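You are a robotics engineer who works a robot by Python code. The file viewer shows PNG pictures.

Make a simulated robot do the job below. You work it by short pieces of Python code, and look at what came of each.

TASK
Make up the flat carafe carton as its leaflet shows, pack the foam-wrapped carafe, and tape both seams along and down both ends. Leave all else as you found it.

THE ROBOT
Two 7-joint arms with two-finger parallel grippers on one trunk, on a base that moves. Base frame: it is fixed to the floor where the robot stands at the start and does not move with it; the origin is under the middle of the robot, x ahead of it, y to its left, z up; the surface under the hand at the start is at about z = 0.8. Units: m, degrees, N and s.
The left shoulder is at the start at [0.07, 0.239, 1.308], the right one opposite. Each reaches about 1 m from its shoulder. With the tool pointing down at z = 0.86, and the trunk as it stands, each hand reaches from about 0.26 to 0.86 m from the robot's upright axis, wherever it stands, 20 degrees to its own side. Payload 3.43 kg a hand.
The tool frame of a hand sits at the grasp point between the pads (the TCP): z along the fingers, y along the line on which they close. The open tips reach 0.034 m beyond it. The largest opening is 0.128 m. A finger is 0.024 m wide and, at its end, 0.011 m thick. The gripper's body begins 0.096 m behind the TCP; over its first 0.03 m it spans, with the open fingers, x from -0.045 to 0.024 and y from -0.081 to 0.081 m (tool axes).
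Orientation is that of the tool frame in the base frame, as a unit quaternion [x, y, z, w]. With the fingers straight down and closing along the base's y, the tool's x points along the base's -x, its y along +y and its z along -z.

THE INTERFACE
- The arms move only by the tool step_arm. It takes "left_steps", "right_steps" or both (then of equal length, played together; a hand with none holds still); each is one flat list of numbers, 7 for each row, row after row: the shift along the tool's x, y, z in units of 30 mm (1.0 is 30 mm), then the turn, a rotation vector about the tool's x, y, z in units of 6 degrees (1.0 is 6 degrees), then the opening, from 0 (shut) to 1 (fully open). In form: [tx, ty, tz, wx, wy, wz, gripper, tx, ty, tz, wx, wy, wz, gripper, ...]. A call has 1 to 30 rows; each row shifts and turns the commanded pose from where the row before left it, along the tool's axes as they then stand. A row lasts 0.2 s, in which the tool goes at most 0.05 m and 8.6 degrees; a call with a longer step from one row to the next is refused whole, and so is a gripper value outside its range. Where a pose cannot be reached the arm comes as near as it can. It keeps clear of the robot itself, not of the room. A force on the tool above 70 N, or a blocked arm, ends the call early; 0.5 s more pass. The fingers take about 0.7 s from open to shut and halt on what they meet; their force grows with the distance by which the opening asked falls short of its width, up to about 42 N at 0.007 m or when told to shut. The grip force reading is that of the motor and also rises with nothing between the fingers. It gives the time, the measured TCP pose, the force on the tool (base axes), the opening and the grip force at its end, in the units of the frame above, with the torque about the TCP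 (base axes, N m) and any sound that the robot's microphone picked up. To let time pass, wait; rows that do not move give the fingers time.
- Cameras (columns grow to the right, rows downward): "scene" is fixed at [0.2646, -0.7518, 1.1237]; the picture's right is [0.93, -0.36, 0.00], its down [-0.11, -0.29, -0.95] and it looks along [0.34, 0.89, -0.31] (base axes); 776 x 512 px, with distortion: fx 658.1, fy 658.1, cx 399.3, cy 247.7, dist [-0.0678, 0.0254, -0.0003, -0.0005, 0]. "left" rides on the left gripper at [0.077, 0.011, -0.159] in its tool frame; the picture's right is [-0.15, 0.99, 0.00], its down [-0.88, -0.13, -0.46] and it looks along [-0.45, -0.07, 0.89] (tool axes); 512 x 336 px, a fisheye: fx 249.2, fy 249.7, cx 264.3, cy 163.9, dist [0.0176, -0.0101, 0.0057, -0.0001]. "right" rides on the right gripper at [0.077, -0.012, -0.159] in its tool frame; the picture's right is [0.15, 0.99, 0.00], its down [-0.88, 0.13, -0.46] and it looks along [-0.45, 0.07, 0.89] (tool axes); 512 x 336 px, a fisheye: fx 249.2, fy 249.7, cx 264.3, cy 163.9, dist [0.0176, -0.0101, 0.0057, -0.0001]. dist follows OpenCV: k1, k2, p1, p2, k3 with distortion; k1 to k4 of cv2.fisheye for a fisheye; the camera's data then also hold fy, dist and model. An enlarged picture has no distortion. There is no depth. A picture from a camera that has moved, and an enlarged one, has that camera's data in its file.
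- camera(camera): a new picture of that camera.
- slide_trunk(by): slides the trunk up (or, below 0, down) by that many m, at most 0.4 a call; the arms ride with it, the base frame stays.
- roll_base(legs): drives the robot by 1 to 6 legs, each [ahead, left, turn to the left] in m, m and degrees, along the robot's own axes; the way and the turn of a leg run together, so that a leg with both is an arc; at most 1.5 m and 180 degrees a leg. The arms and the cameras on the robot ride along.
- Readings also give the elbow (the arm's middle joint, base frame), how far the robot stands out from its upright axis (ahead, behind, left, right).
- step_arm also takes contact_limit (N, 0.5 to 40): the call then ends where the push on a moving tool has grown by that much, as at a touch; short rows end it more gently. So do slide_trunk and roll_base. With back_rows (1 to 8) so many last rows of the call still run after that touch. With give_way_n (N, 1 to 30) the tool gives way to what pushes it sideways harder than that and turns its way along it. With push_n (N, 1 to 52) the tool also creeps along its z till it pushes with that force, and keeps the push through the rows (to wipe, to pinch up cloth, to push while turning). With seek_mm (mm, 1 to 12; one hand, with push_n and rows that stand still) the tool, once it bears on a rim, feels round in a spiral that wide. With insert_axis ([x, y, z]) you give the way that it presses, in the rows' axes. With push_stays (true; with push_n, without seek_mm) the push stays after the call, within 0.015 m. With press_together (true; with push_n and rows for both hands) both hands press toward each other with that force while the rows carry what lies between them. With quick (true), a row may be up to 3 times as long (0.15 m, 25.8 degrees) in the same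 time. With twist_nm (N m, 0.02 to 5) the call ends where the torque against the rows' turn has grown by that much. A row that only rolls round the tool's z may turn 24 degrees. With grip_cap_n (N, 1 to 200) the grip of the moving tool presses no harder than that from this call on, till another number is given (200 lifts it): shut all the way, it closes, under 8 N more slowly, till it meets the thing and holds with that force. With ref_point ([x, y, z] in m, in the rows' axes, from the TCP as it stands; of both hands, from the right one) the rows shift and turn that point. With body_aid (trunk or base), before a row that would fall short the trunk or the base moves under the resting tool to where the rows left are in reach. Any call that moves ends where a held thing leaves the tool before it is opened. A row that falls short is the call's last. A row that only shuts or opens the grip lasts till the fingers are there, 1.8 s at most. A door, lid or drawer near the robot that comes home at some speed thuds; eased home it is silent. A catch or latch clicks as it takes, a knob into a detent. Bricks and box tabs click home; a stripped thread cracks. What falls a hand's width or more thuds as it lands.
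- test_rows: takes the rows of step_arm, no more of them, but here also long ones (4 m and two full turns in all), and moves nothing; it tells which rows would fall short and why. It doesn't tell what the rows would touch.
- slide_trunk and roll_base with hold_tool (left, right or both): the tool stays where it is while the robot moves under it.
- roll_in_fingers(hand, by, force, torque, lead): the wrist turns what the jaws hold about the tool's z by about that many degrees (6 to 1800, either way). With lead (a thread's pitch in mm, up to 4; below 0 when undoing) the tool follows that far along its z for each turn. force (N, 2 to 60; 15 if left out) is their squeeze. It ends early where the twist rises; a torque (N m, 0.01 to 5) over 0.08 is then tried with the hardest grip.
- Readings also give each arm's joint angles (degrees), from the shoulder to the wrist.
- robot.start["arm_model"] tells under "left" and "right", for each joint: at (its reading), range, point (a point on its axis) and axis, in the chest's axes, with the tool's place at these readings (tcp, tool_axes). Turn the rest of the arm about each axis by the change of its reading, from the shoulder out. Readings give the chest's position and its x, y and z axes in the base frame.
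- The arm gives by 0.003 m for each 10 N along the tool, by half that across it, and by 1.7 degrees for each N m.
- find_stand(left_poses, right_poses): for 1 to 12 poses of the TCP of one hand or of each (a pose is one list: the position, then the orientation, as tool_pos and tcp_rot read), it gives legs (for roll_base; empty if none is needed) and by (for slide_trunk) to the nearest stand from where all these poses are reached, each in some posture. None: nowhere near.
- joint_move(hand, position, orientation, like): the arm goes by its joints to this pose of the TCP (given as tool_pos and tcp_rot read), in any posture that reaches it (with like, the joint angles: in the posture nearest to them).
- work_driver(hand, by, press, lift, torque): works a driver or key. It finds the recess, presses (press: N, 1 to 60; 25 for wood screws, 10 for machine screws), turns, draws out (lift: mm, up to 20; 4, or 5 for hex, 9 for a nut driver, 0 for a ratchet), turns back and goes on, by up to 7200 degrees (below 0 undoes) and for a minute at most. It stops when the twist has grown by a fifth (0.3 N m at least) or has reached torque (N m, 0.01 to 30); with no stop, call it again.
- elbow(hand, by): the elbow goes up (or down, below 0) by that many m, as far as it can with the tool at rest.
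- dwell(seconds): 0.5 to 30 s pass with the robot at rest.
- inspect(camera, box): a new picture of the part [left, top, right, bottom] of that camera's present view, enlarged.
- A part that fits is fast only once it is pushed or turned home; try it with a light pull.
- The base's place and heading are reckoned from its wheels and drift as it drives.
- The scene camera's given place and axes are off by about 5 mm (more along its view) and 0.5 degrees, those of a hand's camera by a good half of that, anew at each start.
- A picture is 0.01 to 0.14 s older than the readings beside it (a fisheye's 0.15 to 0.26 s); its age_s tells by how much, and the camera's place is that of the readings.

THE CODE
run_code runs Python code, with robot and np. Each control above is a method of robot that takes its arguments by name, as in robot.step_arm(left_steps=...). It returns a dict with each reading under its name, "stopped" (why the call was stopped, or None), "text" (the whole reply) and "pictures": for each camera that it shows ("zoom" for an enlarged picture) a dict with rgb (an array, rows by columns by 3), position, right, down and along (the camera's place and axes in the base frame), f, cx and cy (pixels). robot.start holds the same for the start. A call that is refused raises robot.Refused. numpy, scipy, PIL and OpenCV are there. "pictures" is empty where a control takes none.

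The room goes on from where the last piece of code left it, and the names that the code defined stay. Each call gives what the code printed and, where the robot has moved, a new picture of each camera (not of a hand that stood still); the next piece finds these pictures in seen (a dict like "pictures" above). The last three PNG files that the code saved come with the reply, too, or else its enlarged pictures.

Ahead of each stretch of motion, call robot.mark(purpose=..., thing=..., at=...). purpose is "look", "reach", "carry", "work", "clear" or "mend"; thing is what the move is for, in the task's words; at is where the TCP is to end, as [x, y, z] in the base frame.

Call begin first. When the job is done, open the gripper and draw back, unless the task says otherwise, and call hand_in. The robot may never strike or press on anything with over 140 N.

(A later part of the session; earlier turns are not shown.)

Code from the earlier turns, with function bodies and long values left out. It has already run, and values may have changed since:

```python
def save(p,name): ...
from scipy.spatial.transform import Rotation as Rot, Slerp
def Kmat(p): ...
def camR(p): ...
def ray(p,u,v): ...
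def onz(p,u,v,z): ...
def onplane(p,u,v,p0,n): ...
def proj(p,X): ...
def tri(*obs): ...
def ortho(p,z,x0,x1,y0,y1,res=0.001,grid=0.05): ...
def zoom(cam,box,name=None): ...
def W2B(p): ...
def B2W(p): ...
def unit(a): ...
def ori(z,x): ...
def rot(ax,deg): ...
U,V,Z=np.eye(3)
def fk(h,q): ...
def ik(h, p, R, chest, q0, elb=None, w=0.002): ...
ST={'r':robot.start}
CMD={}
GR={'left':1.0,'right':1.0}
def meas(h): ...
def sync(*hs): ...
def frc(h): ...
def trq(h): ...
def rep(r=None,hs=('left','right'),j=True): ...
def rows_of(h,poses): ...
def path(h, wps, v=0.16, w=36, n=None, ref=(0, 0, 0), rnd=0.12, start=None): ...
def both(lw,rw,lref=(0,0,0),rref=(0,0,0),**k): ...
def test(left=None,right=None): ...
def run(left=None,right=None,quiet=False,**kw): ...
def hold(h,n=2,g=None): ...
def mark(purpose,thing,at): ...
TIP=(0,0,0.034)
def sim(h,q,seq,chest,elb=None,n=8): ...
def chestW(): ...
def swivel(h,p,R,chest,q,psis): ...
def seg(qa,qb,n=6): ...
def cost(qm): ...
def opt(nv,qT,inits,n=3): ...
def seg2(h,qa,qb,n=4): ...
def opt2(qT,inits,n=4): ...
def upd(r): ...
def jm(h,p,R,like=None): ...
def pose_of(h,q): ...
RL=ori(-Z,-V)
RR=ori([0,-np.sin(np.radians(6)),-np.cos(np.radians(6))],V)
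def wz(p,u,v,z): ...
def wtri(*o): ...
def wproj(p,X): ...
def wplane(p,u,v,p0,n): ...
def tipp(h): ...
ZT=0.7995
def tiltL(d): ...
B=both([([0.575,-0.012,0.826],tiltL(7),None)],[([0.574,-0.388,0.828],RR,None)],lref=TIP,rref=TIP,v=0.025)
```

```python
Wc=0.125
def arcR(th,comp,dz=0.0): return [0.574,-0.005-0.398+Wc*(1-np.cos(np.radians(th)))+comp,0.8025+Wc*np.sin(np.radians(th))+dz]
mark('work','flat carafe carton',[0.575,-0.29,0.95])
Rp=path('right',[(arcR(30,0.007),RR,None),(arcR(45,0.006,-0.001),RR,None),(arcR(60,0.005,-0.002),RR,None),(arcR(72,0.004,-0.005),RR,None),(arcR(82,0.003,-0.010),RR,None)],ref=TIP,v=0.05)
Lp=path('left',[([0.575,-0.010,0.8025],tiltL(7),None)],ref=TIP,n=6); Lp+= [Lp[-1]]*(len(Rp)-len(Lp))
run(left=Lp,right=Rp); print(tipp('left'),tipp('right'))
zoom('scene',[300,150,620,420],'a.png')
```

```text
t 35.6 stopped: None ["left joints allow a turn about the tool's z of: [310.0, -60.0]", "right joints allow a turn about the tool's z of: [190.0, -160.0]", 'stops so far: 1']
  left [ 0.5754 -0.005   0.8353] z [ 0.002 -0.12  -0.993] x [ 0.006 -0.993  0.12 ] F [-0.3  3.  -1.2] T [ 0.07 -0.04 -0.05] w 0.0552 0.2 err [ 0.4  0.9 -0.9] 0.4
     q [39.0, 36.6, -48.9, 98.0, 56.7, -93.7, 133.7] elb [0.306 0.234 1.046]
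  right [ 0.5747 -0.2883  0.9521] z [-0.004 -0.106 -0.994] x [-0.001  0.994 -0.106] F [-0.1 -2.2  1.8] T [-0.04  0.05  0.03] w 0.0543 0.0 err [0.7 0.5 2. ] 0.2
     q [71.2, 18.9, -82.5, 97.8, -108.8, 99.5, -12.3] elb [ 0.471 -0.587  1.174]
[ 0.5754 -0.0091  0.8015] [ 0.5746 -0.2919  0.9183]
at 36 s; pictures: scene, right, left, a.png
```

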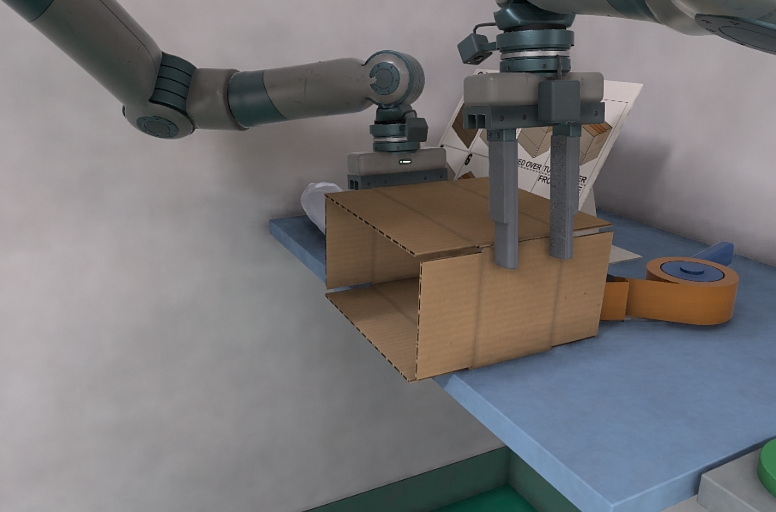

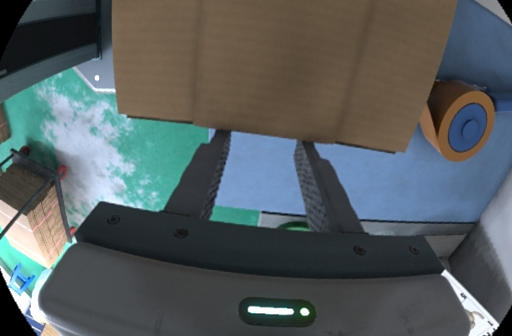

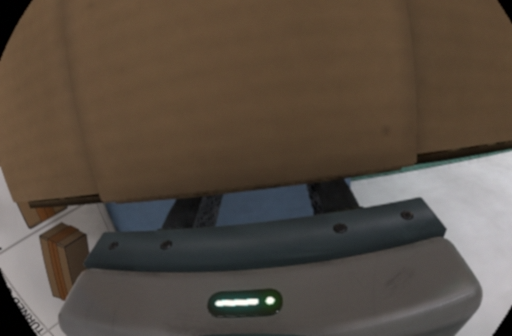

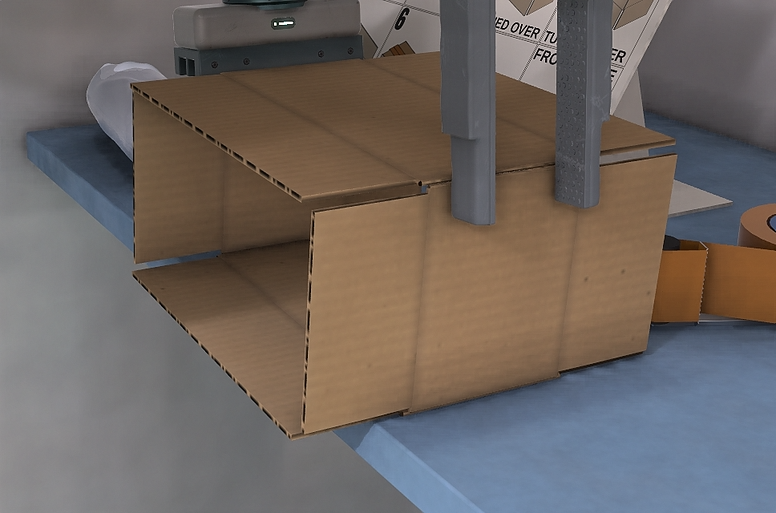

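```python
mark('work','flat carafe carton',[0.575,-0.243,0.93])
B=both([([0.575,-0.0105,0.8052],tiltL(22),None),([0.575,-0.011,0.807],tiltL(31),None)],[([0.574,-0.280,0.908],RR,None),([0.574,-0.244,0.897],RR,None)],lref=TIP,rref=TIP,v=0.05,w=20)
for k in B: B[k]+=[B[k][-1]]*3
run(**B); print(tipp('left'),tipp('right'))
zoom('scene',[270,150,620,420],'a.png')
Rp=path('right',[([0.574,-0.272,0.9045],RR,None)],ref=TIP,v=0.05); Rp+=[Rp[-1]]*3
run(right=Rp); print(tipp('right')); rep(j=False)
zoom('scene',[270,150,620,420],'b.png')
```

```text
t 37.9 stopped: None ["left joints allow a turn about the tool's z of: [290.0, -70.0]", "right joints allow a turn about the tool's z of: [190.0, -160.0]", 'stops so far: 1']
  left [0.5771 0.0079 0.8365] z [ 0.002 -0.516 -0.857] x [-0.001 -0.857  0.516] F [ 0.3  1.5 -0.8] T [0.07 0.03 0.01] w 0.0552 0.2 err [2.1 1.4 0.4] 0.2
     q [31.0, 40.7, -36.8, 91.5, 76.9, -80.7, 116.5] elb [0.261 0.262 1.031]
  right [ 0.5734 -0.2404  0.9318] z [-0.002 -0.107 -0.994] x [ 0.001  0.994 -0.107] F [ 0.1 -1.9  1.3] T [-0.08 -0.01 -0.04] w 0.0543 0.0 err [-0.6  0.1  1. ] 0.2
     q [70.1, 12.7, -83.9, 92.3, -110.6, 98.3, -11.1] elb [ 0.475 -0.543  1.167]
[ 0.5772 -0.0096  0.8074] [ 0.5733 -0.244   0.898 ]
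t 39.8 stopped: None ["right joints allow a turn about the tool's z of: [190.0, -160.0]", 'stops so far: 1']
  right [ 0.5748 -0.267   0.9399] z [-0.002 -0.107 -0.994] x [-0.001  0.994 -0.107] F [ 0.1 -0.8  0.5] T [-0.01  0.04  0.  ] w 0.0543 0.0 err [0.8 1.4 1.6] 0.2
     q [70.5, 16.3, -83.4, 95.5, -109.8, 98.5, -11.7] elb [ 0.474 -0.566  1.171]
[ 0.5747 -0.2707  0.9061]
t 39.8 stopped: None ["right joints allow a turn about the tool's z of: [190.0, -160.0]", 'stops so far: 1']
  left [0.577  0.0078 0.8364] z [ 0.002 -0.516 -0.857] x [-0.001 -0.857  0.516] F [ 0.5  1.  -0.9] T [ 0.02 -0.03  0.  ] w 0.0552 0.0 err [2.  1.3 0.3] 0.2
  right [ 0.5748 -0.267   0.9399] z [-0.002 -0.107 -0.994] x [-0.001  0.994 -0.107] F [ 0.1 -0.8  0.5] T [-0.01  0.04  0.  ] w 0.0543 0.0 err [0.8 1.4 1.6] 0.2
at 40 s; pictures: scene, right, left, a.png, b.png
```

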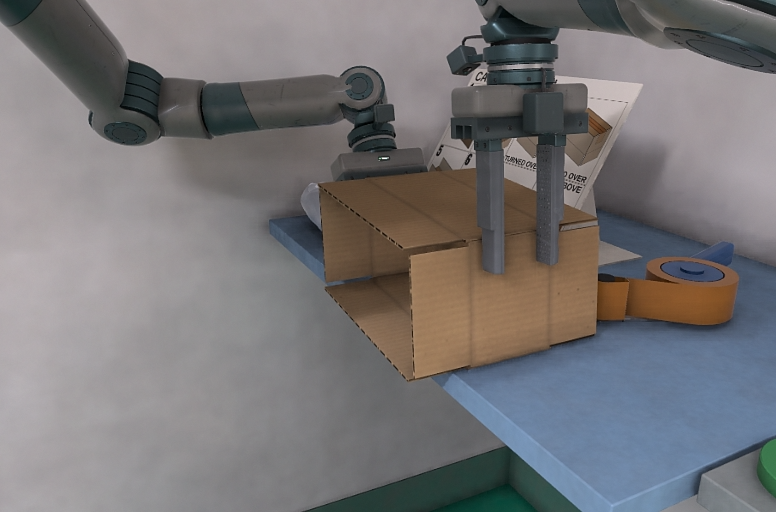

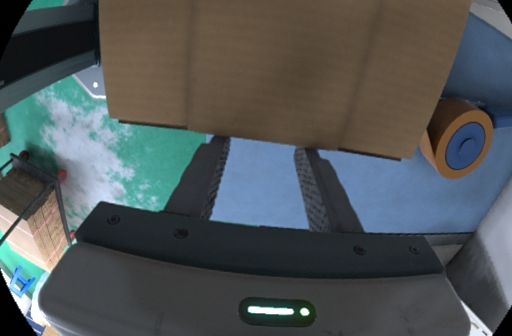

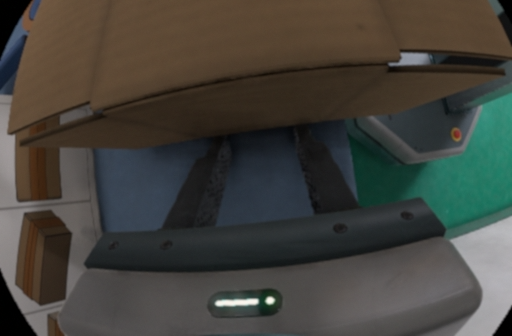

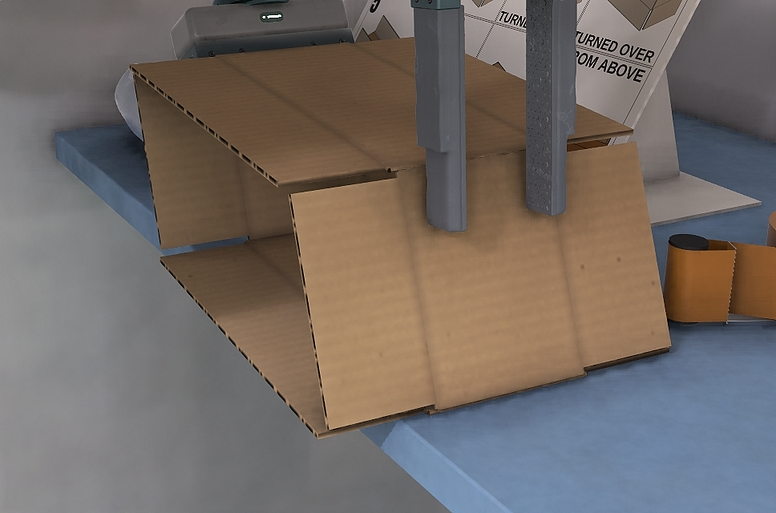

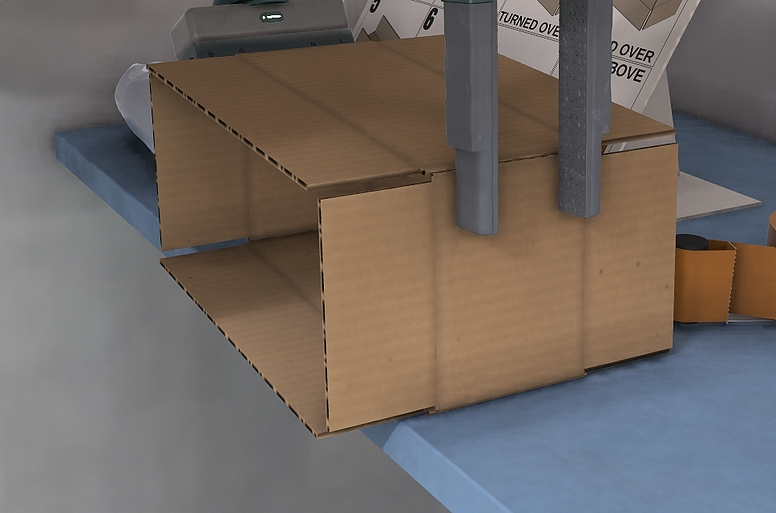

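```python
za=zoom('scene',[270,150,620,420])
def ang(p,a,b,u):
    A=wplane(p,*a,[u,0,0],U); Bq=wplane(p,*b,[u,0,0],U); d=A-Bq; return A,Bq,np.degrees(np.arctan2(d[2],-d[1])),np.linalg.norm(d)
print(ang(za,(277,183),(317,436),0.458)); print(ang(za,(306,186),(317,436),0.458)); print(ang(za,(147,64),(161,262),0.458))
Rp=path('right',[([0.574,-0.289,0.9045],RR,None)],ref=TIP,v=0.05); Rp+=[Rp[-1]]*4
run(right=Rp,quiet=True); print(tipp('right')); rep(j=False)
za=zoom('scene',[270,150,620,420],'a.png')
```

```text
(array([ 0.458 , -0.2168,  0.9244]), array([ 0.458 , -0.2634,  0.7986]), np.float64(110.3347130222487), np.float64(0.13423030845912726))
(array([ 0.458 , -0.2503,  0.9325]), array([ 0.458 , -0.2634,  0.7986]), np.float64(95.5963760867566), np.float64(0.13459587186509853))
(array([ 0.458 , -0.0215,  0.9497]), array([ 0.458 , -0.0341,  0.8155]), np.float64(95.37053362685258), np.float64(0.1347710639422342))
[ 0.5752 -0.2892  0.9055]
t 41.4 stopped: None ["right joints allow a turn about the tool's z of: [190.0, -160.0]", 'stops so far: 1']
  left [0.577  0.0078 0.8364] z [ 0.002 -0.518 -0.855] x [-0.002 -0.855  0.518] F [ 0.1  0.8 -1.4] T [ 0.05 -0.   -0.02] w 0.0552 0.0 err [2.  1.3 0.3] 0.3
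  right [ 0.5753 -0.2856  0.9393] z [-0.002 -0.107 -0.994] x [-0.001  0.994 -0.107] F [ 0.6 -1.3 -0.4] T [-0.01 -0.04  0.01] w 0.0543 0.0 err [ 1.3 -0.1  1. ] 0.2
at 41 s; pictures: scene, right, a.png
```

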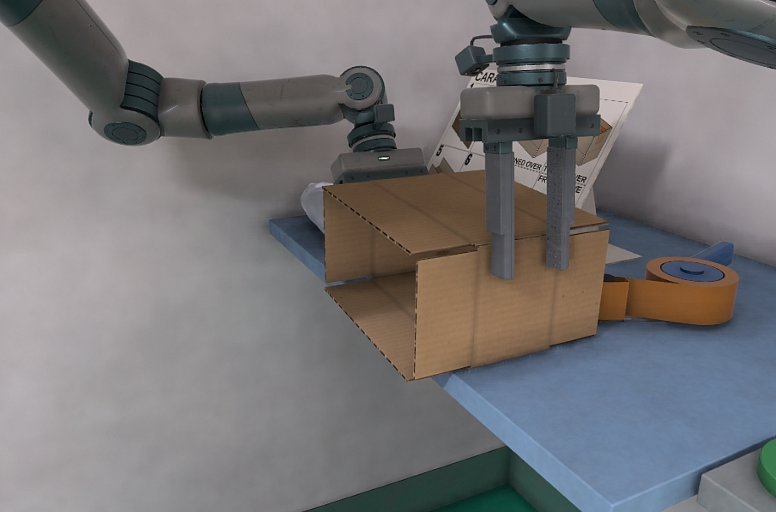

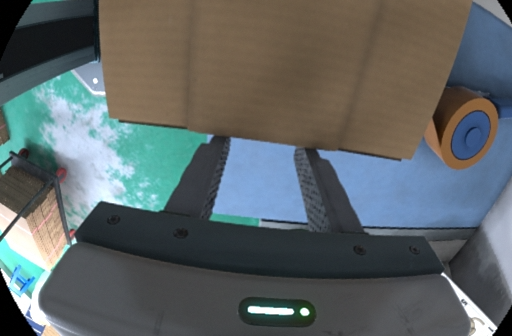

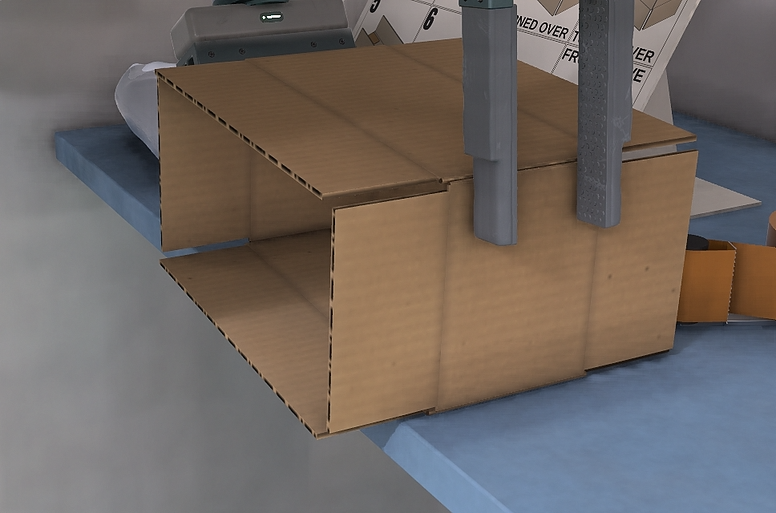

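```python
mark('work','flat carafe carton',[0.575,-0.255,0.92])
B=both([([0.575,-0.0517,0.8095],tiltL(46),None)],[([0.574,-0.272,0.900],RR,None),([0.574,-0.257,0.883],RR,None)],lref=TIP,rref=TIP,v=0.04,w=20)
for k in B: B[k]+=[B[k][-1]]*6
run(**B); print(tipp('left'),tipp('right'))
za=zoom('scene',[270,150,660,440],'a.png')
B=both([([0.575,-0.0495,0.8052],tiltL(22),None)],[([0.574,-0.285,0.898],RR,None),([0.574,-0.334,0.9045],RR,None)],lref=TIP,rref=TIP,v=0.06,w=20)
for k in B: B[k]+=[B[k][-1]]*4
run(**B); print(tipp('left'),tipp('right'))
zb=zoom('scene',[270,150,660,440],'b.png')
```

```text
t 44.5 stopped: None ["left joints allow a turn about the tool's z of: [270.0, -60.0]", "right joints allow a turn about the tool's z of: [190.0, -160.0]", 'stops so far: 1']
  left [ 0.5749 -0.0247  0.833 ] z [ 0.005 -0.722 -0.692] x [-0.001 -0.692  0.722] F [ 0.   1.4 -1.3] T [0.03 0.02 0.06] w 0.0552 0.0 err [-0.1  2.5 -0.1] 0.3
     q [27.2, 37.9, -32.6, 85.8, 88.6, -75.9, 106.7] elb [0.249 0.248 1.007]
  right [ 0.5739 -0.2549  0.918 ] z [-0.004 -0.109 -0.994] x [ 0.001  0.994 -0.109] F [ 1.1 -0.7  1.6] T [-0.06 -0.01 -0.06] w 0.0543 0.0 err [-0.1 -1.4  1.2] 0.3
     q [69.3, 14.3, -84.6, 92.9, -111.4, 97.0, -11.9] elb [ 0.469 -0.556  1.16 ]
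[ 0.575  -0.0493  0.8095] [ 0.5738 -0.2586  0.8842]
t 47.2 stopped: None ["left joints allow a turn about the tool's z of: [300.0, -70.0]", "right joints allow a turn about the tool's z of: [190.0, -160.0]", 'stops so far: 1']
  left [ 0.5748 -0.0367  0.8383] z [ 0.007 -0.378 -0.926] x [ 0.001 -0.926  0.378] F [ 0.1  0.2 -0.2] T [-0.01  0.    0.02] w 0.0552 0.1 err [-0.2  0.1  1.6] 0.5
     q [35.1, 37.2, -43.7, 96.6, 66.8, -84.3, 128.2] elb [0.288 0.239 1.026]
  right [ 0.5755 -0.331   0.938 ] z [-0.005 -0.104 -0.995] x [-0.002  0.995 -0.104] F [-0.3 -0.7  0.7] T [-0.   -0.02  0.04] w 0.0543 0.1 err [ 1.5 -0.5 -0.3] 0.3
     q [70.5, 24.2, -83.3, 100.6, -109.3, 97.6, -14.4] elb [ 0.459 -0.627  1.176]
[ 0.5751 -0.0495  0.8068] [ 0.5754 -0.3345  0.9042]
at 47 s; pictures: scene, right, left, a.png, b.png
```

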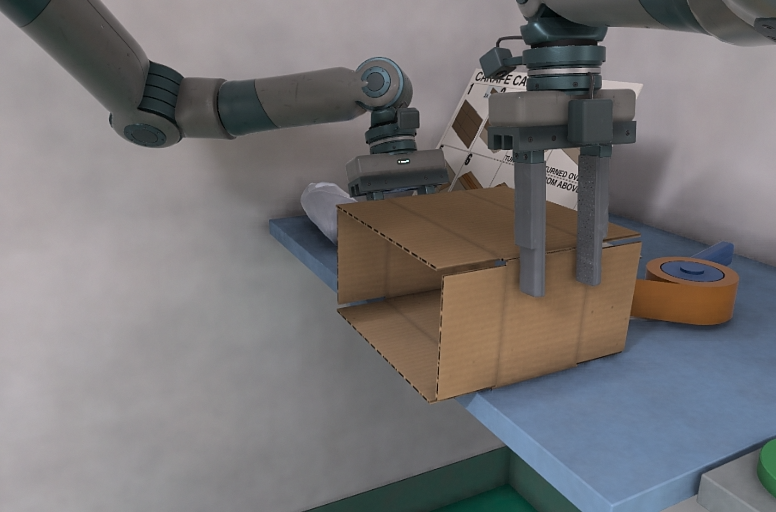

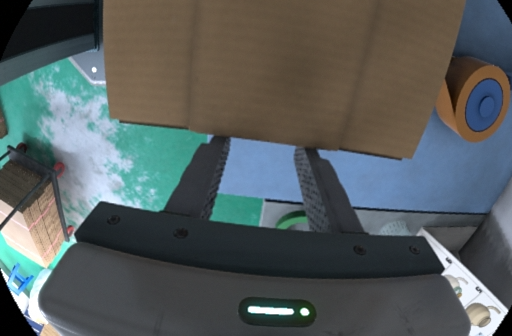

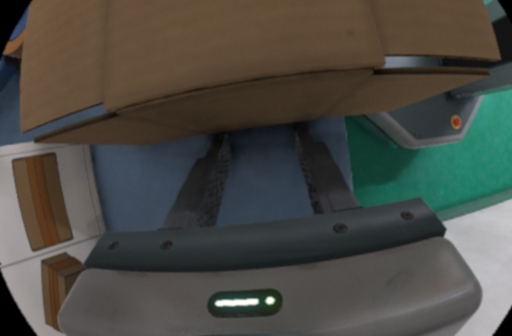

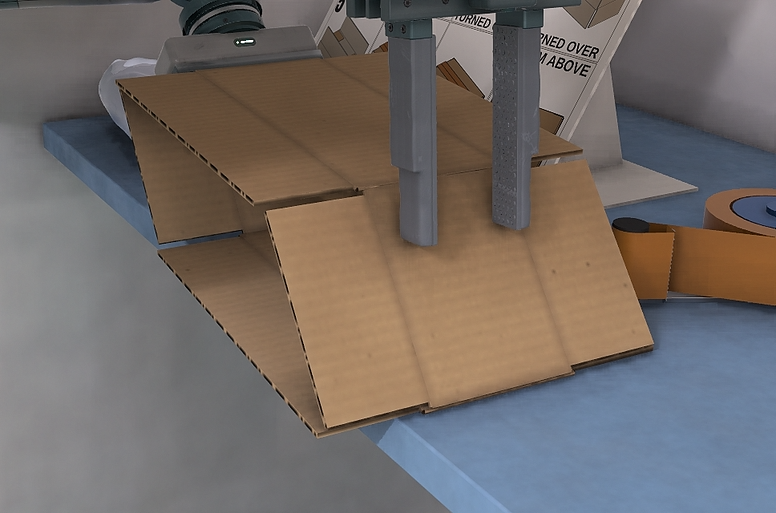

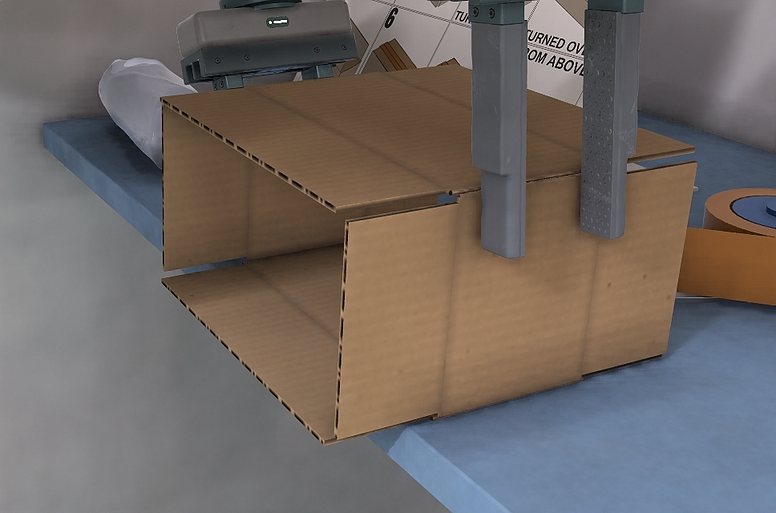

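```python
print(ang(za,(254,202),(317,436),0.458)); print(ang(zb,(334,207),(324,443),0.458)); print(ang(zb,(161,97),(162,282),0.458))
mark('clear','flat carafe carton',[0.575,-0.35,0.94])
Rp=path('right',[([0.574,-0.355,0.902],RR,None)],ref=TIP,v=0.05); Rp+=[Rp[-1]]*3
run(right=Rp); zb=zoom('scene',[270,150,660,440],'b.png')
```

```text
(array([ 0.458 , -0.2231,  0.9074]), array([ 0.458 , -0.2995,  0.798 ]), np.float64(124.9304698127587), np.float64(0.13345433074832624))
(array([ 0.458 , -0.3133,  0.9333]), array([ 0.458 , -0.3072,  0.7979]), np.float64(87.4316680256227), np.float64(0.13554087668104725))
(array([ 0.458 , -0.0827,  0.9367]), array([ 0.458 , -0.0737,  0.8004]), np.float64(86.2202052129628), np.float64(0.13656192556026103))
t 48.9 stopped: None ["right joints allow a turn about the tool's z of: [190.0, -160.0]", 'stops so far: 1']
  right [ 0.5747 -0.3499  0.9371] z [-0.004 -0.106 -0.994] x [-0.002  0.994 -0.106] F [ 0.3 -0.6  0.2] T [ 0.02 -0.02 -0.01] w 0.0543 0.1 err [0.7 1.6 1.3] 0.2
     q [70.3, 26.7, -83.2, 101.7, -109.3, 97.1, -15.7] elb [ 0.451 -0.643  1.175]
at 49 s; pictures: scene, right, b.png
```

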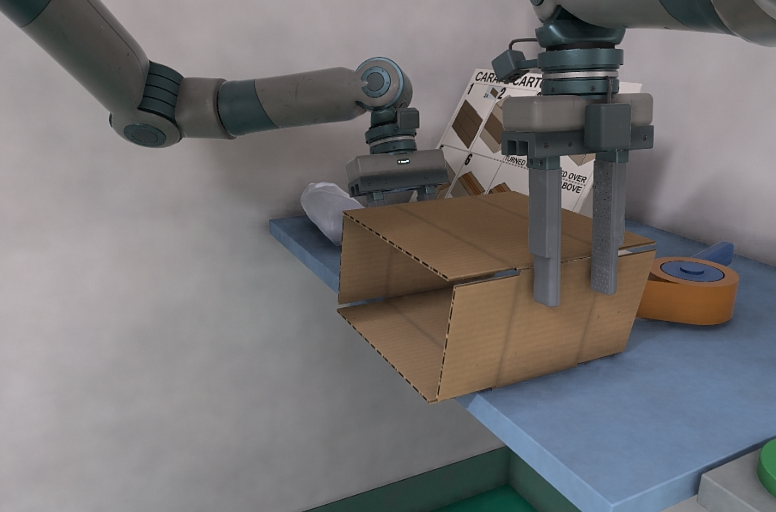

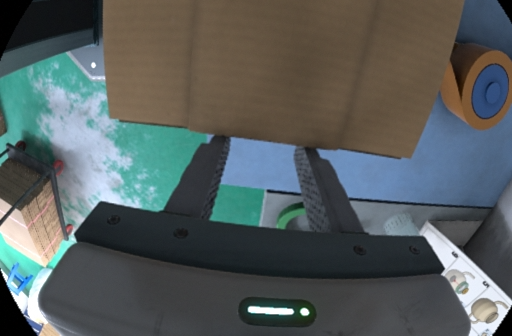

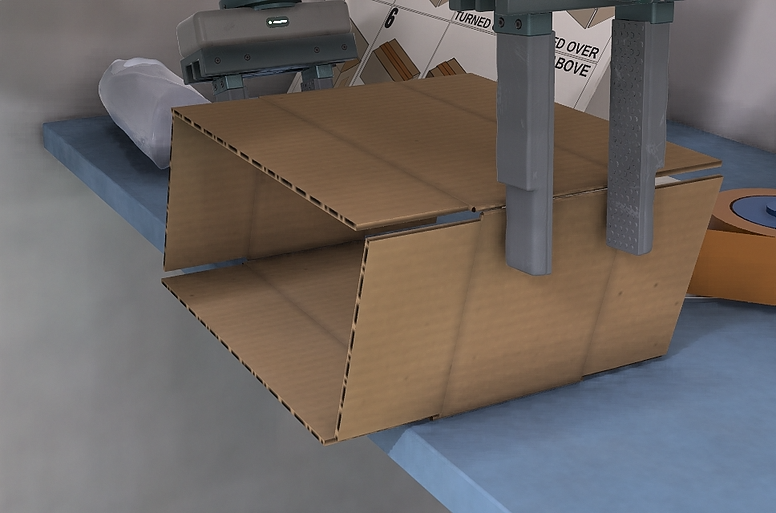

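```python
def over(th,vc,r=0.105):
    tau=max(22,th-86); t=np.radians(tau); cz=0.8005+0.024*np.sin(t)
    Lw=([0.575,vc+0.012*np.cos(t),0.8008+0.012*np.sin(t)],tiltL(tau),None)
    tl=np.arcsin((cz-0.009*np.sin(np.radians(th))-ZT)/0.249); a=np.radians(th)-tl; vD=vc+0.009*np.cos(np.radians(th))-0.249
    Rw=([0.574,vD-r*np.cos(a)-0.012,ZT+0.0015+r*np.sin(a)],RR,None)
    return Lw,Rw
ws=[over(*a) for a in [(97,-0.075),(110,-0.095),(125,-0.115),(140,-0.13),(153,-0.14)]]
B=both([w[0] for w in ws],[w[1] for w in ws],lref=TIP,rref=TIP,v=0.04,w=25)
def joint_paths(ws,n):
    # same timing for both hands
    out={}
    for i,h in enumerate(('left','right')):
        p,R=CMD[h]; P=np.array([p+R.apply(TIP)]+[w[i][0] for w in ws]); Rs=Rot.concatenate([R]+[w[i][1] for w in ws]); T=np.arange(len(P))
        sp=np.minimum(1,np.minimum(np.arange(n)+0.7,np.arange(n)[::-1]+0.7)/2.2); tt=np.clip(np.cumsum(sp)/sp.sum()*T[-1],0,T[-1]); sl=Slerp(T,Rs)
        out[h]=[(np.array([np.interp(t,T,P[:,k]) for k in range(3)])-sl(t).apply(TIP),sl(t),GR[h]) for t in tt]
    return out
B=joint_paths(ws,14)
for k in B: B[k]+=[B[k][-1]]*12
mark('work','flat carafe carton',[0.575,-0.32,0.89])
run(**B); print(tipp('left'),tipp('right'))
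za=zoom('scene',[270,150,720,480],'a.png')
ws=[over(*a) for a in [(140,-0.139),(125,-0.139),(110,-0.139),(97,-0.139)]]
ws.append((ws[-1][0],([0.574,-0.422,0.904],RR,None)))
B=joint_paths(ws,13)
for k in B: B[k]+=[B[k][-1]]*4
run(**B); print(tipp('left'),tipp('right'))
zb=zoom('scene',[270,150,720,480],'b.png')
```

```text
t 54.2 stopped: None ["left joints allow a turn about the tool's z of: [260.0, -80.0]", "right joints allow a turn about the tool's z of: [200.0, -160.0]", 'stops so far: 1']
  left [ 0.5757 -0.0894  0.8259] z [ 0.002 -0.917 -0.4  ] x [ 0.001 -0.4    0.917] F [-0.7 29.7 -4.6] T [ 0.32  0.08 -0.25] w 0.0552 0.0 err [ 0.7 14.6  0.8] 0.6
     q [23.5, 28.6, -26.6, 74.6, 101.3, -75.8, 92.4] elb [0.245 0.19  0.966]
  right [ 0.5767 -0.3273  0.8999] z [-0.003 -0.148 -0.989] x [ 0.001  0.989 -0.148] F [ -0.7 -32.3  27.2] T [-0.94  0.15  0.1 ] w 0.0543 0.3 err [  2.7 -11.5  10.4] 2.5
     q [68.3, 22.0, -85.9, 96.2, -112.7, 96.2, -15.3] elb [ 0.456 -0.609  1.157]
[ 0.5757 -0.1206  0.8123] [ 0.5766 -0.3323  0.8663]
t 58.2 stopped: None ["left joints allow a turn about the tool's z of: [310.0, -60.0]", "right joints allow a turn about the tool's z of: [200.0, -150.0]", 'stops so far: 1']
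  left [ 0.5754 -0.1152  0.8388] z [ 0.001 -0.379 -0.925] x [ 0.005 -0.925  0.379] F [ 0.4 -0.8  0.9] T [ 0.02 -0.02  0.01] w 0.0552 0.0 err [ 0.4 -0.   2. ] 0.4
     q [37.7, 30.3, -48.3, 96.6, 62.8, -84.6, 135.5] elb [0.315 0.193 1.021]
  right [ 0.5752 -0.4185  0.938 ] z [-0.002 -0.105 -0.995] x [-0.003  0.995 -0.105] F [-0.3 -0.2  0. ] T [-0.02 -0.03 -0.01] w 0.0543 0.1 err [ 1.2 -0.   0.2] 0.2
     q [70.2, 35.1, -82.9, 105.2, -108.9, 95.5, -20.3] elb [ 0.424 -0.7    1.184]
[ 0.5754 -0.1281  0.8073] [ 0.5752 -0.422   0.9042]
at 58 s; pictures: scene, right, left, a.png, b.png
```

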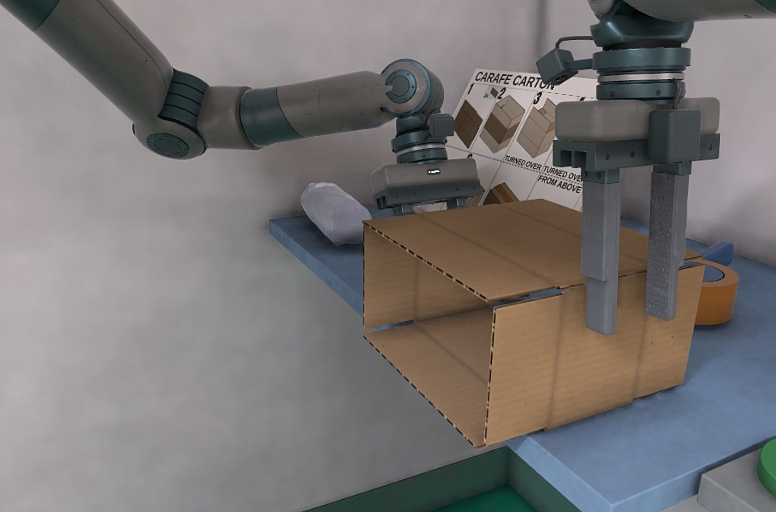

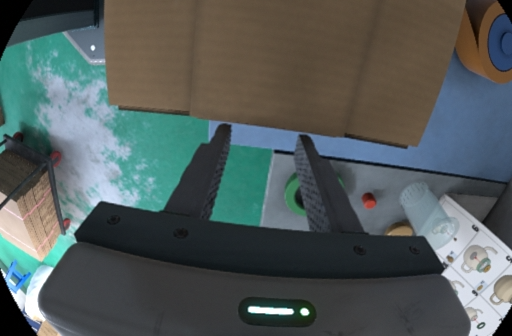

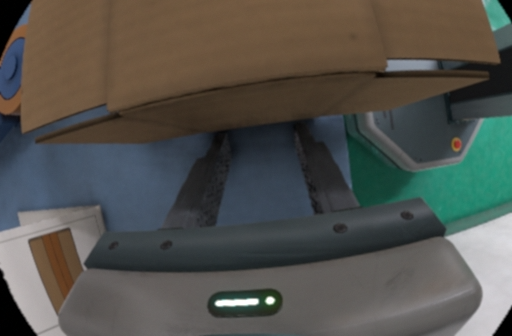

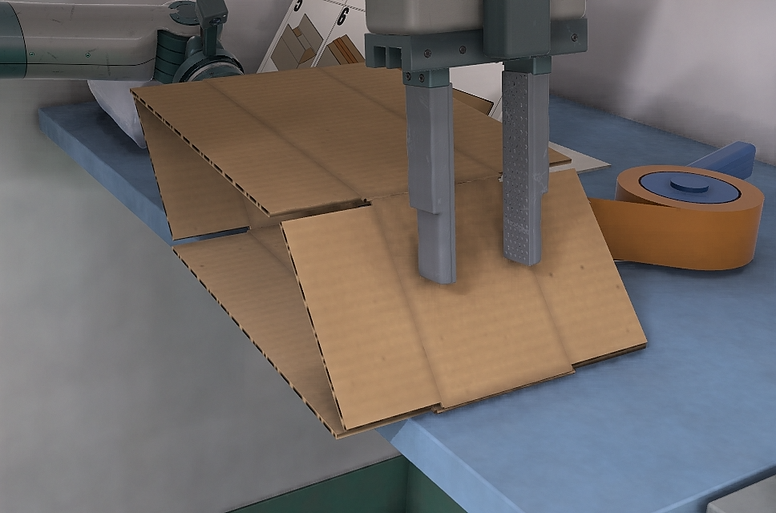

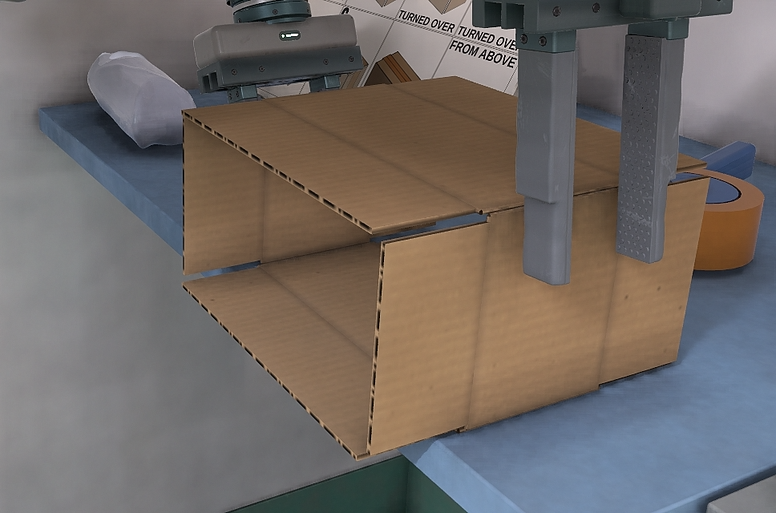

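```python
print(ang(za,(269,215),(335,437),0.458)); print(ang(za,(131,89),(172,248),0.458))
print(ang(zb,(372,230),(358,459),0.458)); print(ang(zb,(182,110),(183,289),0.458))
print('A',wz(seen['right'],189,115,0.933),wz(seen['right'],345,136,0.933),'flap corners',wz(seen['right'],108,105,0.933),wz(seen['right'],419,146,0.933))
print(wtri((zb,372,230),(seen['right'],108,105)),wtri((zb,706,163),(seen['right'],419,146)))
print(wtri((zb,182,110),(seen['left'],498,61)))
zc=zoom('scene',[470,260,590,340],'a.png'); zd_=zoom('scene',[345,205,465,350],'b.png')
```

```text
(array([ 0.458 , -0.2856,  0.9032]), array([ 0.458 , -0.3654,  0.7979]), np.float64(127.1554777882617), np.float64(0.13215596679419006))
(array([ 0.458 , -0.059 ,  0.9285]), array([ 0.458 , -0.1348,  0.8233]), np.float64(125.76592081984714), np.float64(0.12964852405811972))
(array([ 0.458 , -0.3923,  0.933 ]), array([ 0.458 , -0.3887,  0.7981]), np.float64(88.50758618656252), np.float64(0.13494366669291938))
(array([ 0.458 , -0.1582,  0.9363]), array([ 0.458 , -0.1541,  0.7979]), np.float64(88.32015314102466), np.float64(0.1384598973546311))
A [ 0.5205 -0.394   0.933 ] [ 0.6309 -0.3929  0.933 ] flap corners [ 0.4545 -0.392   0.933 ] [ 0.6968 -0.3891  0.933 ]
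(array([ 0.4563, -0.3924,  0.9338]), array([0.0014, 0.0014])) (array([ 0.6993, -0.3904,  0.9306]), array([0.0004, 0.0004]))
(array([ 0.4597, -0.1533,  0.9352]), array([0.0005, 0.0005]))
at 58 s; pictures: a.png, b.png
```

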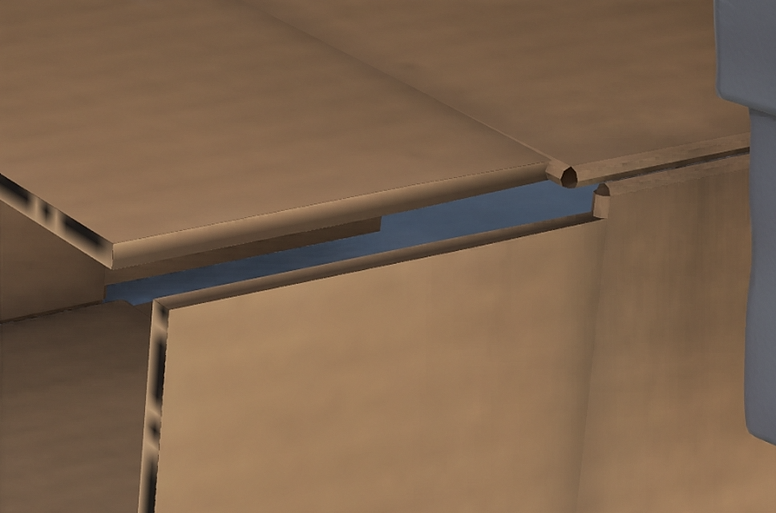

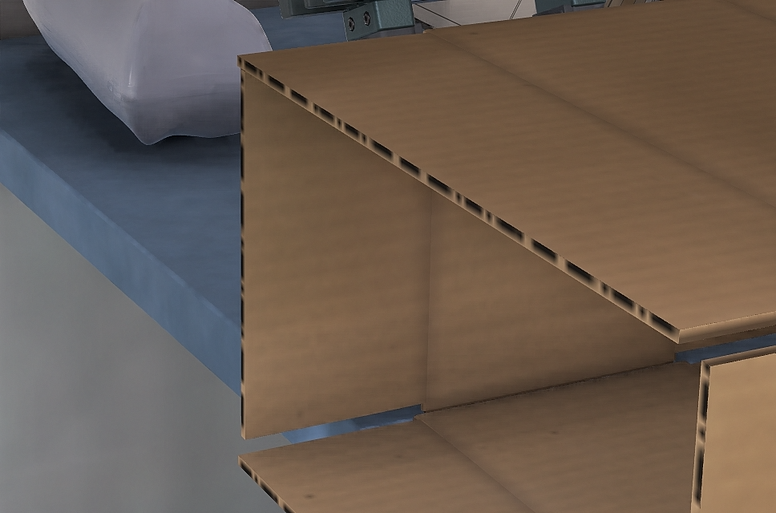

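```python
sync()
g=np.radians(25); zg_=np.array([np.cos(g),-np.sin(g),0]); RG=ori(zg_,V); tipG=np.array([0.548,-0.271,0.933])
Lp=path('left',[([0.52,-0.07,0.85],ori([0.25,-0.35,-0.9],[-1,-0.5,0]),0.35),([0.415,-0.11,0.915],ori([0.8,-0.4,-0.4],[0.1,0.8,-0.6]),0.3),(tipG-zg_*0.135,RG,0.3),(tipG-zg_*0.115,RG,0.3)],ref=TIP,w=40)
RN=ori([0.55,0.35,-0.76],[-0.5,0.8,0])
Rp=path('right',[([0.56,-0.48,0.93],RR,0.3),([0.50,-0.53,1.0],ori([0.3,0.1,-0.9],[-0.3,1,0]),0.1)],ref=TIP,n=len(Lp))
print(len(Lp)); test(left=Lp,right=Rp)
c0=np.array([0.5775,-0.271,0.867]); hs=np.array([0.1205,0.124,0.0675]); c1=np.array([0.632,-0.355,ZT+0.1205])
Rfin=Rot.from_matrix(np.array([-Z,-U,V]).T)
gr=np.linspace(-1,1,7); PTS=np.array([[a,b,c] for a in gr for b in gr for c in gr if max(abs(b),abs(c))==1])*hs
tcpG=tipG-zg_*0.034; refC=RG.inv().apply(c0-tcpG)
sl=Slerp([0,1],Rot.concatenate([Rot.identity(),Rfin]))
wp=[(c0+[-0.005,0,0.07],sl(0.08)*RG,0),([0.58,-0.29,1.0],sl(0.5)*RG,0),(c1+[0,0,0.05],sl(0.96)*RG,0),(c1+[0,0,0.012],Rfin*RG,0)]
Cp=path('left',wp,ref=refC,start=(tcpG,RG,0),w=32,v=0.12)
for p,R,_ in Cp:
    X=(R*RG.inv()).apply(PTS)+p+R.apply(refC); over_gun=X[(X[:,0]>0.715)&(X[:,1]>-0.27)]
    print(p.round(3),X.min(0).round(3),X.max(0).round(3),over_gun[:,2].min().round(3) if len(over_gun) else None)
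test(left=Lp[::2]+[(tcpG,RG,0)]+Cp[::2]+Cp[-1:])
```

```text
32
TEST left hand would fall short: row 18, 19, 20, 21, 22, 23 (row 18: joint 4 at its end (1 is at the shoulder); short by 0.007 m and 4.0 degrees; another posture of the arm reaches the last pose; with body_aid the robot looks for a place from which the rows are in reach)
[ 0.517 -0.257  0.94 ] [ 0.455 -0.397  0.804] [ 0.699 -0.145  0.943] None
[ 0.517 -0.256  0.956] [ 0.45  -0.4    0.814] [ 0.702 -0.142  0.963] None
[ 0.517 -0.256  0.976] [ 0.444 -0.405  0.827] [ 0.706 -0.137  0.989] None
[ 0.517 -0.256  0.997] [ 0.437 -0.41   0.84 ] [ 0.709 -0.132  1.015] None
[ 0.52  -0.256  1.012] [ 0.43  -0.418  0.843] [ 0.716 -0.127  1.038] None
[ 0.524 -0.257  1.022] [ 0.421 -0.429  0.838] [ 0.727 -0.121  1.06 ] None
[ 0.529 -0.258  1.032] [ 0.413 -0.438  0.833] [ 0.737 -0.116  1.08 ] None
[ 0.533 -0.258  1.042] [ 0.406 -0.445  0.83 ] [ 0.745 -0.113  1.1  ] 0.993
[ 0.538 -0.258  1.051] [ 0.401 -0.451  0.828] [ 0.752 -0.112  1.117] 0.991
[ 0.542 -0.258  1.06 ] [ 0.397 -0.455  0.827] [ 0.758 -0.113  1.134] 0.988
[ 0.546 -0.258  1.068] [ 0.395 -0.458  0.829] [ 0.762 -0.115  1.148] 0.984
[ 0.55  -0.257  1.076] [ 0.394 -0.458  0.831] [ 0.765 -0.12   1.161] 0.994
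[ 0.557 -0.259  1.077] [ 0.398 -0.46   0.83 ] [ 0.769 -0.128  1.166] 0.984
[ 0.566 -0.263  1.073] [ 0.405 -0.462  0.825] [ 0.773 -0.141  1.164] 0.968
[ 0.574 -0.267  1.068] [ 0.414 -0.462  0.822] [ 0.776 -0.156  1.161] 0.952
[ 0.582 -0.271  1.064] [ 0.424 -0.461  0.82 ] [ 0.778 -0.172  1.155] 0.936
[ 0.59  -0.274  1.058] [ 0.436 -0.458  0.821] [ 0.778 -0.19   1.148] 0.92
[ 0.597 -0.278  1.053] [ 0.449 -0.454  0.823] [ 0.777 -0.208  1.139] 0.904
[ 0.604 -0.282  1.047] [ 0.464 -0.449  0.827] [ 0.774 -0.229  1.128] None
[ 0.611 -0.286  1.04 ] [ 0.479 -0.443  0.832] [ 0.771 -0.25   1.116] None
[ 0.616 -0.29   1.033] [ 0.495 -0.436  0.838] [ 0.766 -0.271  1.101] None
[ 0.618 -0.29   1.015] [ 0.503 -0.429  0.828] [ 0.761 -0.281  1.079] None
[ 0.618 -0.289  0.999] [ 0.506 -0.424  0.816] [ 0.758 -0.286  1.06 ] None
[ 0.618 -0.289  0.992] [ 0.508 -0.422  0.812] [ 0.756 -0.288  1.052] None
TEST left hand would fall short: row 10, 11, 12, 13, 27, 28, 29, 30 (row 10: joint 4 at its end (1 is at the shoulder); short by 0.006 m and 4.0 degrees; another posture of the arm reaches the last pose; with body_aid the robot looks for a place from which the rows are in reach)
at 58 s; pictures: scene
```

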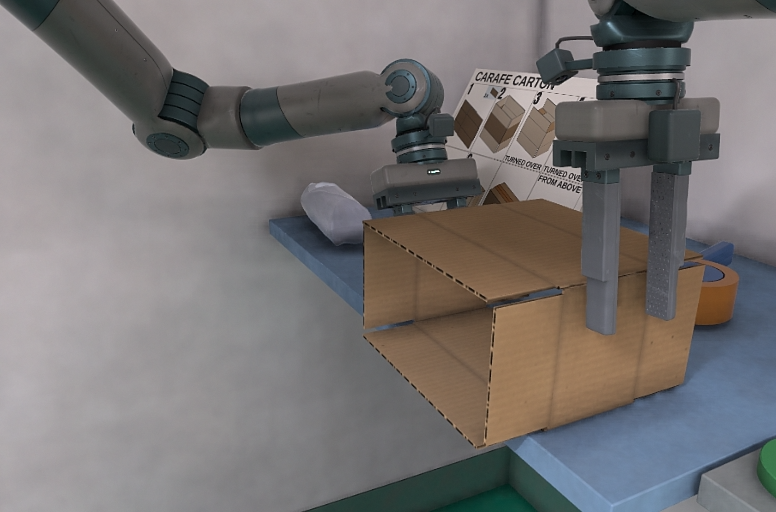

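```python
def simp(h,poses,q=None,step=3,ch=None,elb=None):
    q=np.array(ST['r'][h+'_joint angles'] if q is None else q,float); ch=chestW() if ch is None else ch
    for i,(p,R,_) in enumerate(poses):
        q,e,el,wr=ik(h,p,R,ch,q,w=0.004,elb=elb)
        if i%step==0 or i==len(poses)-1 or e>0.3: print(i,q.round(0),round(e,1),el.round(2),wr.round(2))
    return q
Lp=path('left',[([0.53,-0.07,0.85],ori([0.25,-0.45,-0.85],[-1,-0.5,0]),0.35),([0.425,-0.115,0.90],ori([0.72,-0.62,-0.3],[0.1,0.6,-0.8]),0.3),(tipG-zg_*0.135,RG,0.3),(tipG-zg_*0.115,RG,0.3)],ref=TIP,w=40)
full=Lp+[(tcpG,RG,0)]+Cp
simp('left',full); test(left=Lp); test(left=full)
```

```text
0 [ 37.  31. -48.  97.  63. -84. 134.] 0.0 [0.32 0.2  1.02] [ 0.57 -0.02  1.06]
3 [ 36.  37. -50. 106.  61. -79. 118.] 0.0 [0.3  0.23 1.03] [ 0.53 -0.01  1.07]
6 [ 34.  44. -52. 114.  59. -72.  99.] 0.0 [0.27 0.28 1.05] [0.49 0.02 1.08]
9 [ 32.  51. -54. 120.  56. -63.  80.] 0.0 [0.24 0.31 1.07] [0.45 0.05 1.08]
12 [ 27.  53. -57. 130.  36. -61.  74.] 0.0 [0.22 0.32 1.07] [0.38 0.03 1.08]
15 [ 21.  55. -61. 137.  14. -57.  65.] 0.0 [0.18 0.33 1.06] [0.32 0.02 1.06]
18 [ 14.  57. -64. 138.  -9. -48.  56.] 0.0 [0.15 0.34 1.06] [0.27 0.03 1.03]
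21 [  8.  59. -64. 136. -31. -36.  50.] 0.0 [0.12 0.35 1.07] [0.24 0.04 1.  ]
24 [  4.  56. -66. 135. -47. -36.  38.] 0.0 [0.11 0.34 1.05] [0.22 0.03 0.98]
27 [  4.  47. -71. 134. -58. -48.  16.] 0.0 [0.11 0.29 0.99] [ 0.19 -0.04  0.96]
30 [  4.  38. -75. 129. -73. -53.  -1.] 0.0 [0.11 0.24 0.95] [ 0.18 -0.09  0.94]
33 [ 17.  27. -71. 116. -61. -49.  -7.] 0.0 [0.2  0.16 0.93] [ 0.3  -0.16  0.93]
36 [ 18.  26. -70. 123. -52. -56. -13.] 0.0 [0.21 0.15 0.93] [ 0.3  -0.17  0.98]
39 [ 19.  19. -66. 129. -43. -70. -18.] 0.0 [0.22 0.1  0.92] [ 0.3  -0.2   1.05]
42 [ 19.   7. -58. 131. -37. -86. -19.] 0.0 [0.23 0.02 0.91] [ 0.31 -0.23  1.11]
45 [  21.   -4.  -50.  130.  -34. -100.  -18.] 0.0 [ 0.25 -0.06  0.92] [ 0.34 -0.26  1.18]
48 [  23.  -15.  -40.  122.  -34. -106.  -12.] 0.0 [ 0.25 -0.13  0.94] [ 0.39 -0.28  1.21]
51 [  26.  -22.  -31.  113.  -33. -111.   -4.] 0.0 [ 0.27 -0.18  0.97] [ 0.44 -0.3   1.23]
54 [  31.  -23.  -25.  104.  -23. -115.   13.] 0.5 [ 0.3  -0.18  0.99] [ 0.5  -0.3   1.24]
57 [  30.  -21.  -24.  101.  -19. -114.   19.] 0.0 [ 0.29 -0.17  0.98] [ 0.52 -0.29  1.21]
TEST every row is in reach
TEST left hand would fall short: row 27, 28, 29, 30 (row 27: the arm would meet the robot's body; short by 0.008 m and 5.0 degrees; another posture of the arm reaches the last pose; with body_aid the robot looks for a place from which the rows are in reach)
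at 58 s; pictures: scene
```

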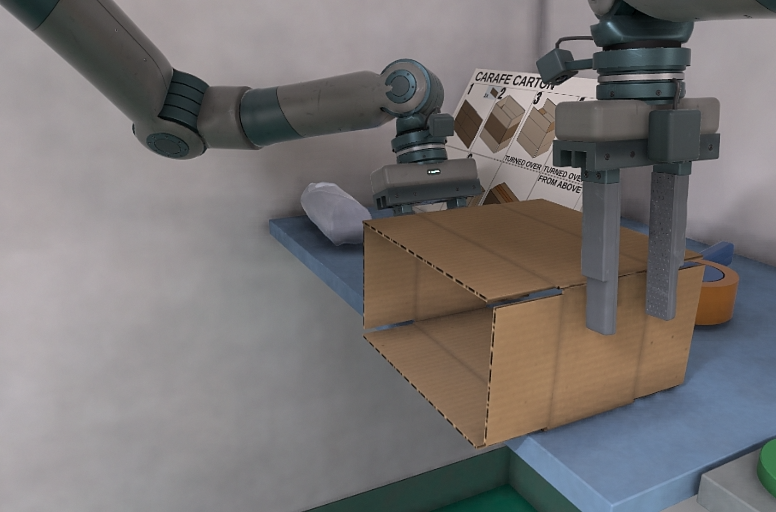

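```python
print('cart',wz(seen['right'],45,183,0.05),wz(seen['right'],62,236,0.05),'cam foot px',wproj(seen['right'],[0.189,-0.774,0.0]))
mark('reach','carafe carton',tcpG)
r=robot.roll_base(legs=[[0.0,-0.09,-0.7]],hold_tool='left'); upd(r); rep(); print(r['robot x, y, heading'],chestW())
```

```text
cart [-0.9344 -1.42    0.05  ] [-1.0539 -2.0583  0.05  ] cam foot px [[177.0384 107.2421]]
t 61.0 stopped: None ['stops so far: 1']
  left [ 0.5754 -0.1134  0.8377] z [-0.001 -0.38  -0.925] x [ 0.002 -0.925  0.38 ] F [-0.7 -0.  -0.7] T [ 0.04 -0.   -0.02] w 0.0552 0.0 err [0. 0. 0.] 0.0
     q [34.9, 39.4, -43.6, 96.1, 68.7, -83.3, 127.1] elb [0.284 0.157 1.038]
  right [ 0.5746 -0.5153  0.9398] z [-0.004 -0.103 -0.995] x [ 0.009  0.995 -0.103] F [-0.3 -0.4 -0.3] T [-0.03 -0.02 -0.02] w 0.0543 0.0 err [0. 0. 0.] 0.0
     q [70.2, 35.0, -82.9, 105.1, -108.9, 95.5, -20.3] elb [ 0.422 -0.794  1.185]
[0.0332, -0.3362, 5.5] [ 0.0063 -0.336   1.308 ]
at 61 s; pictures: scene, right
```

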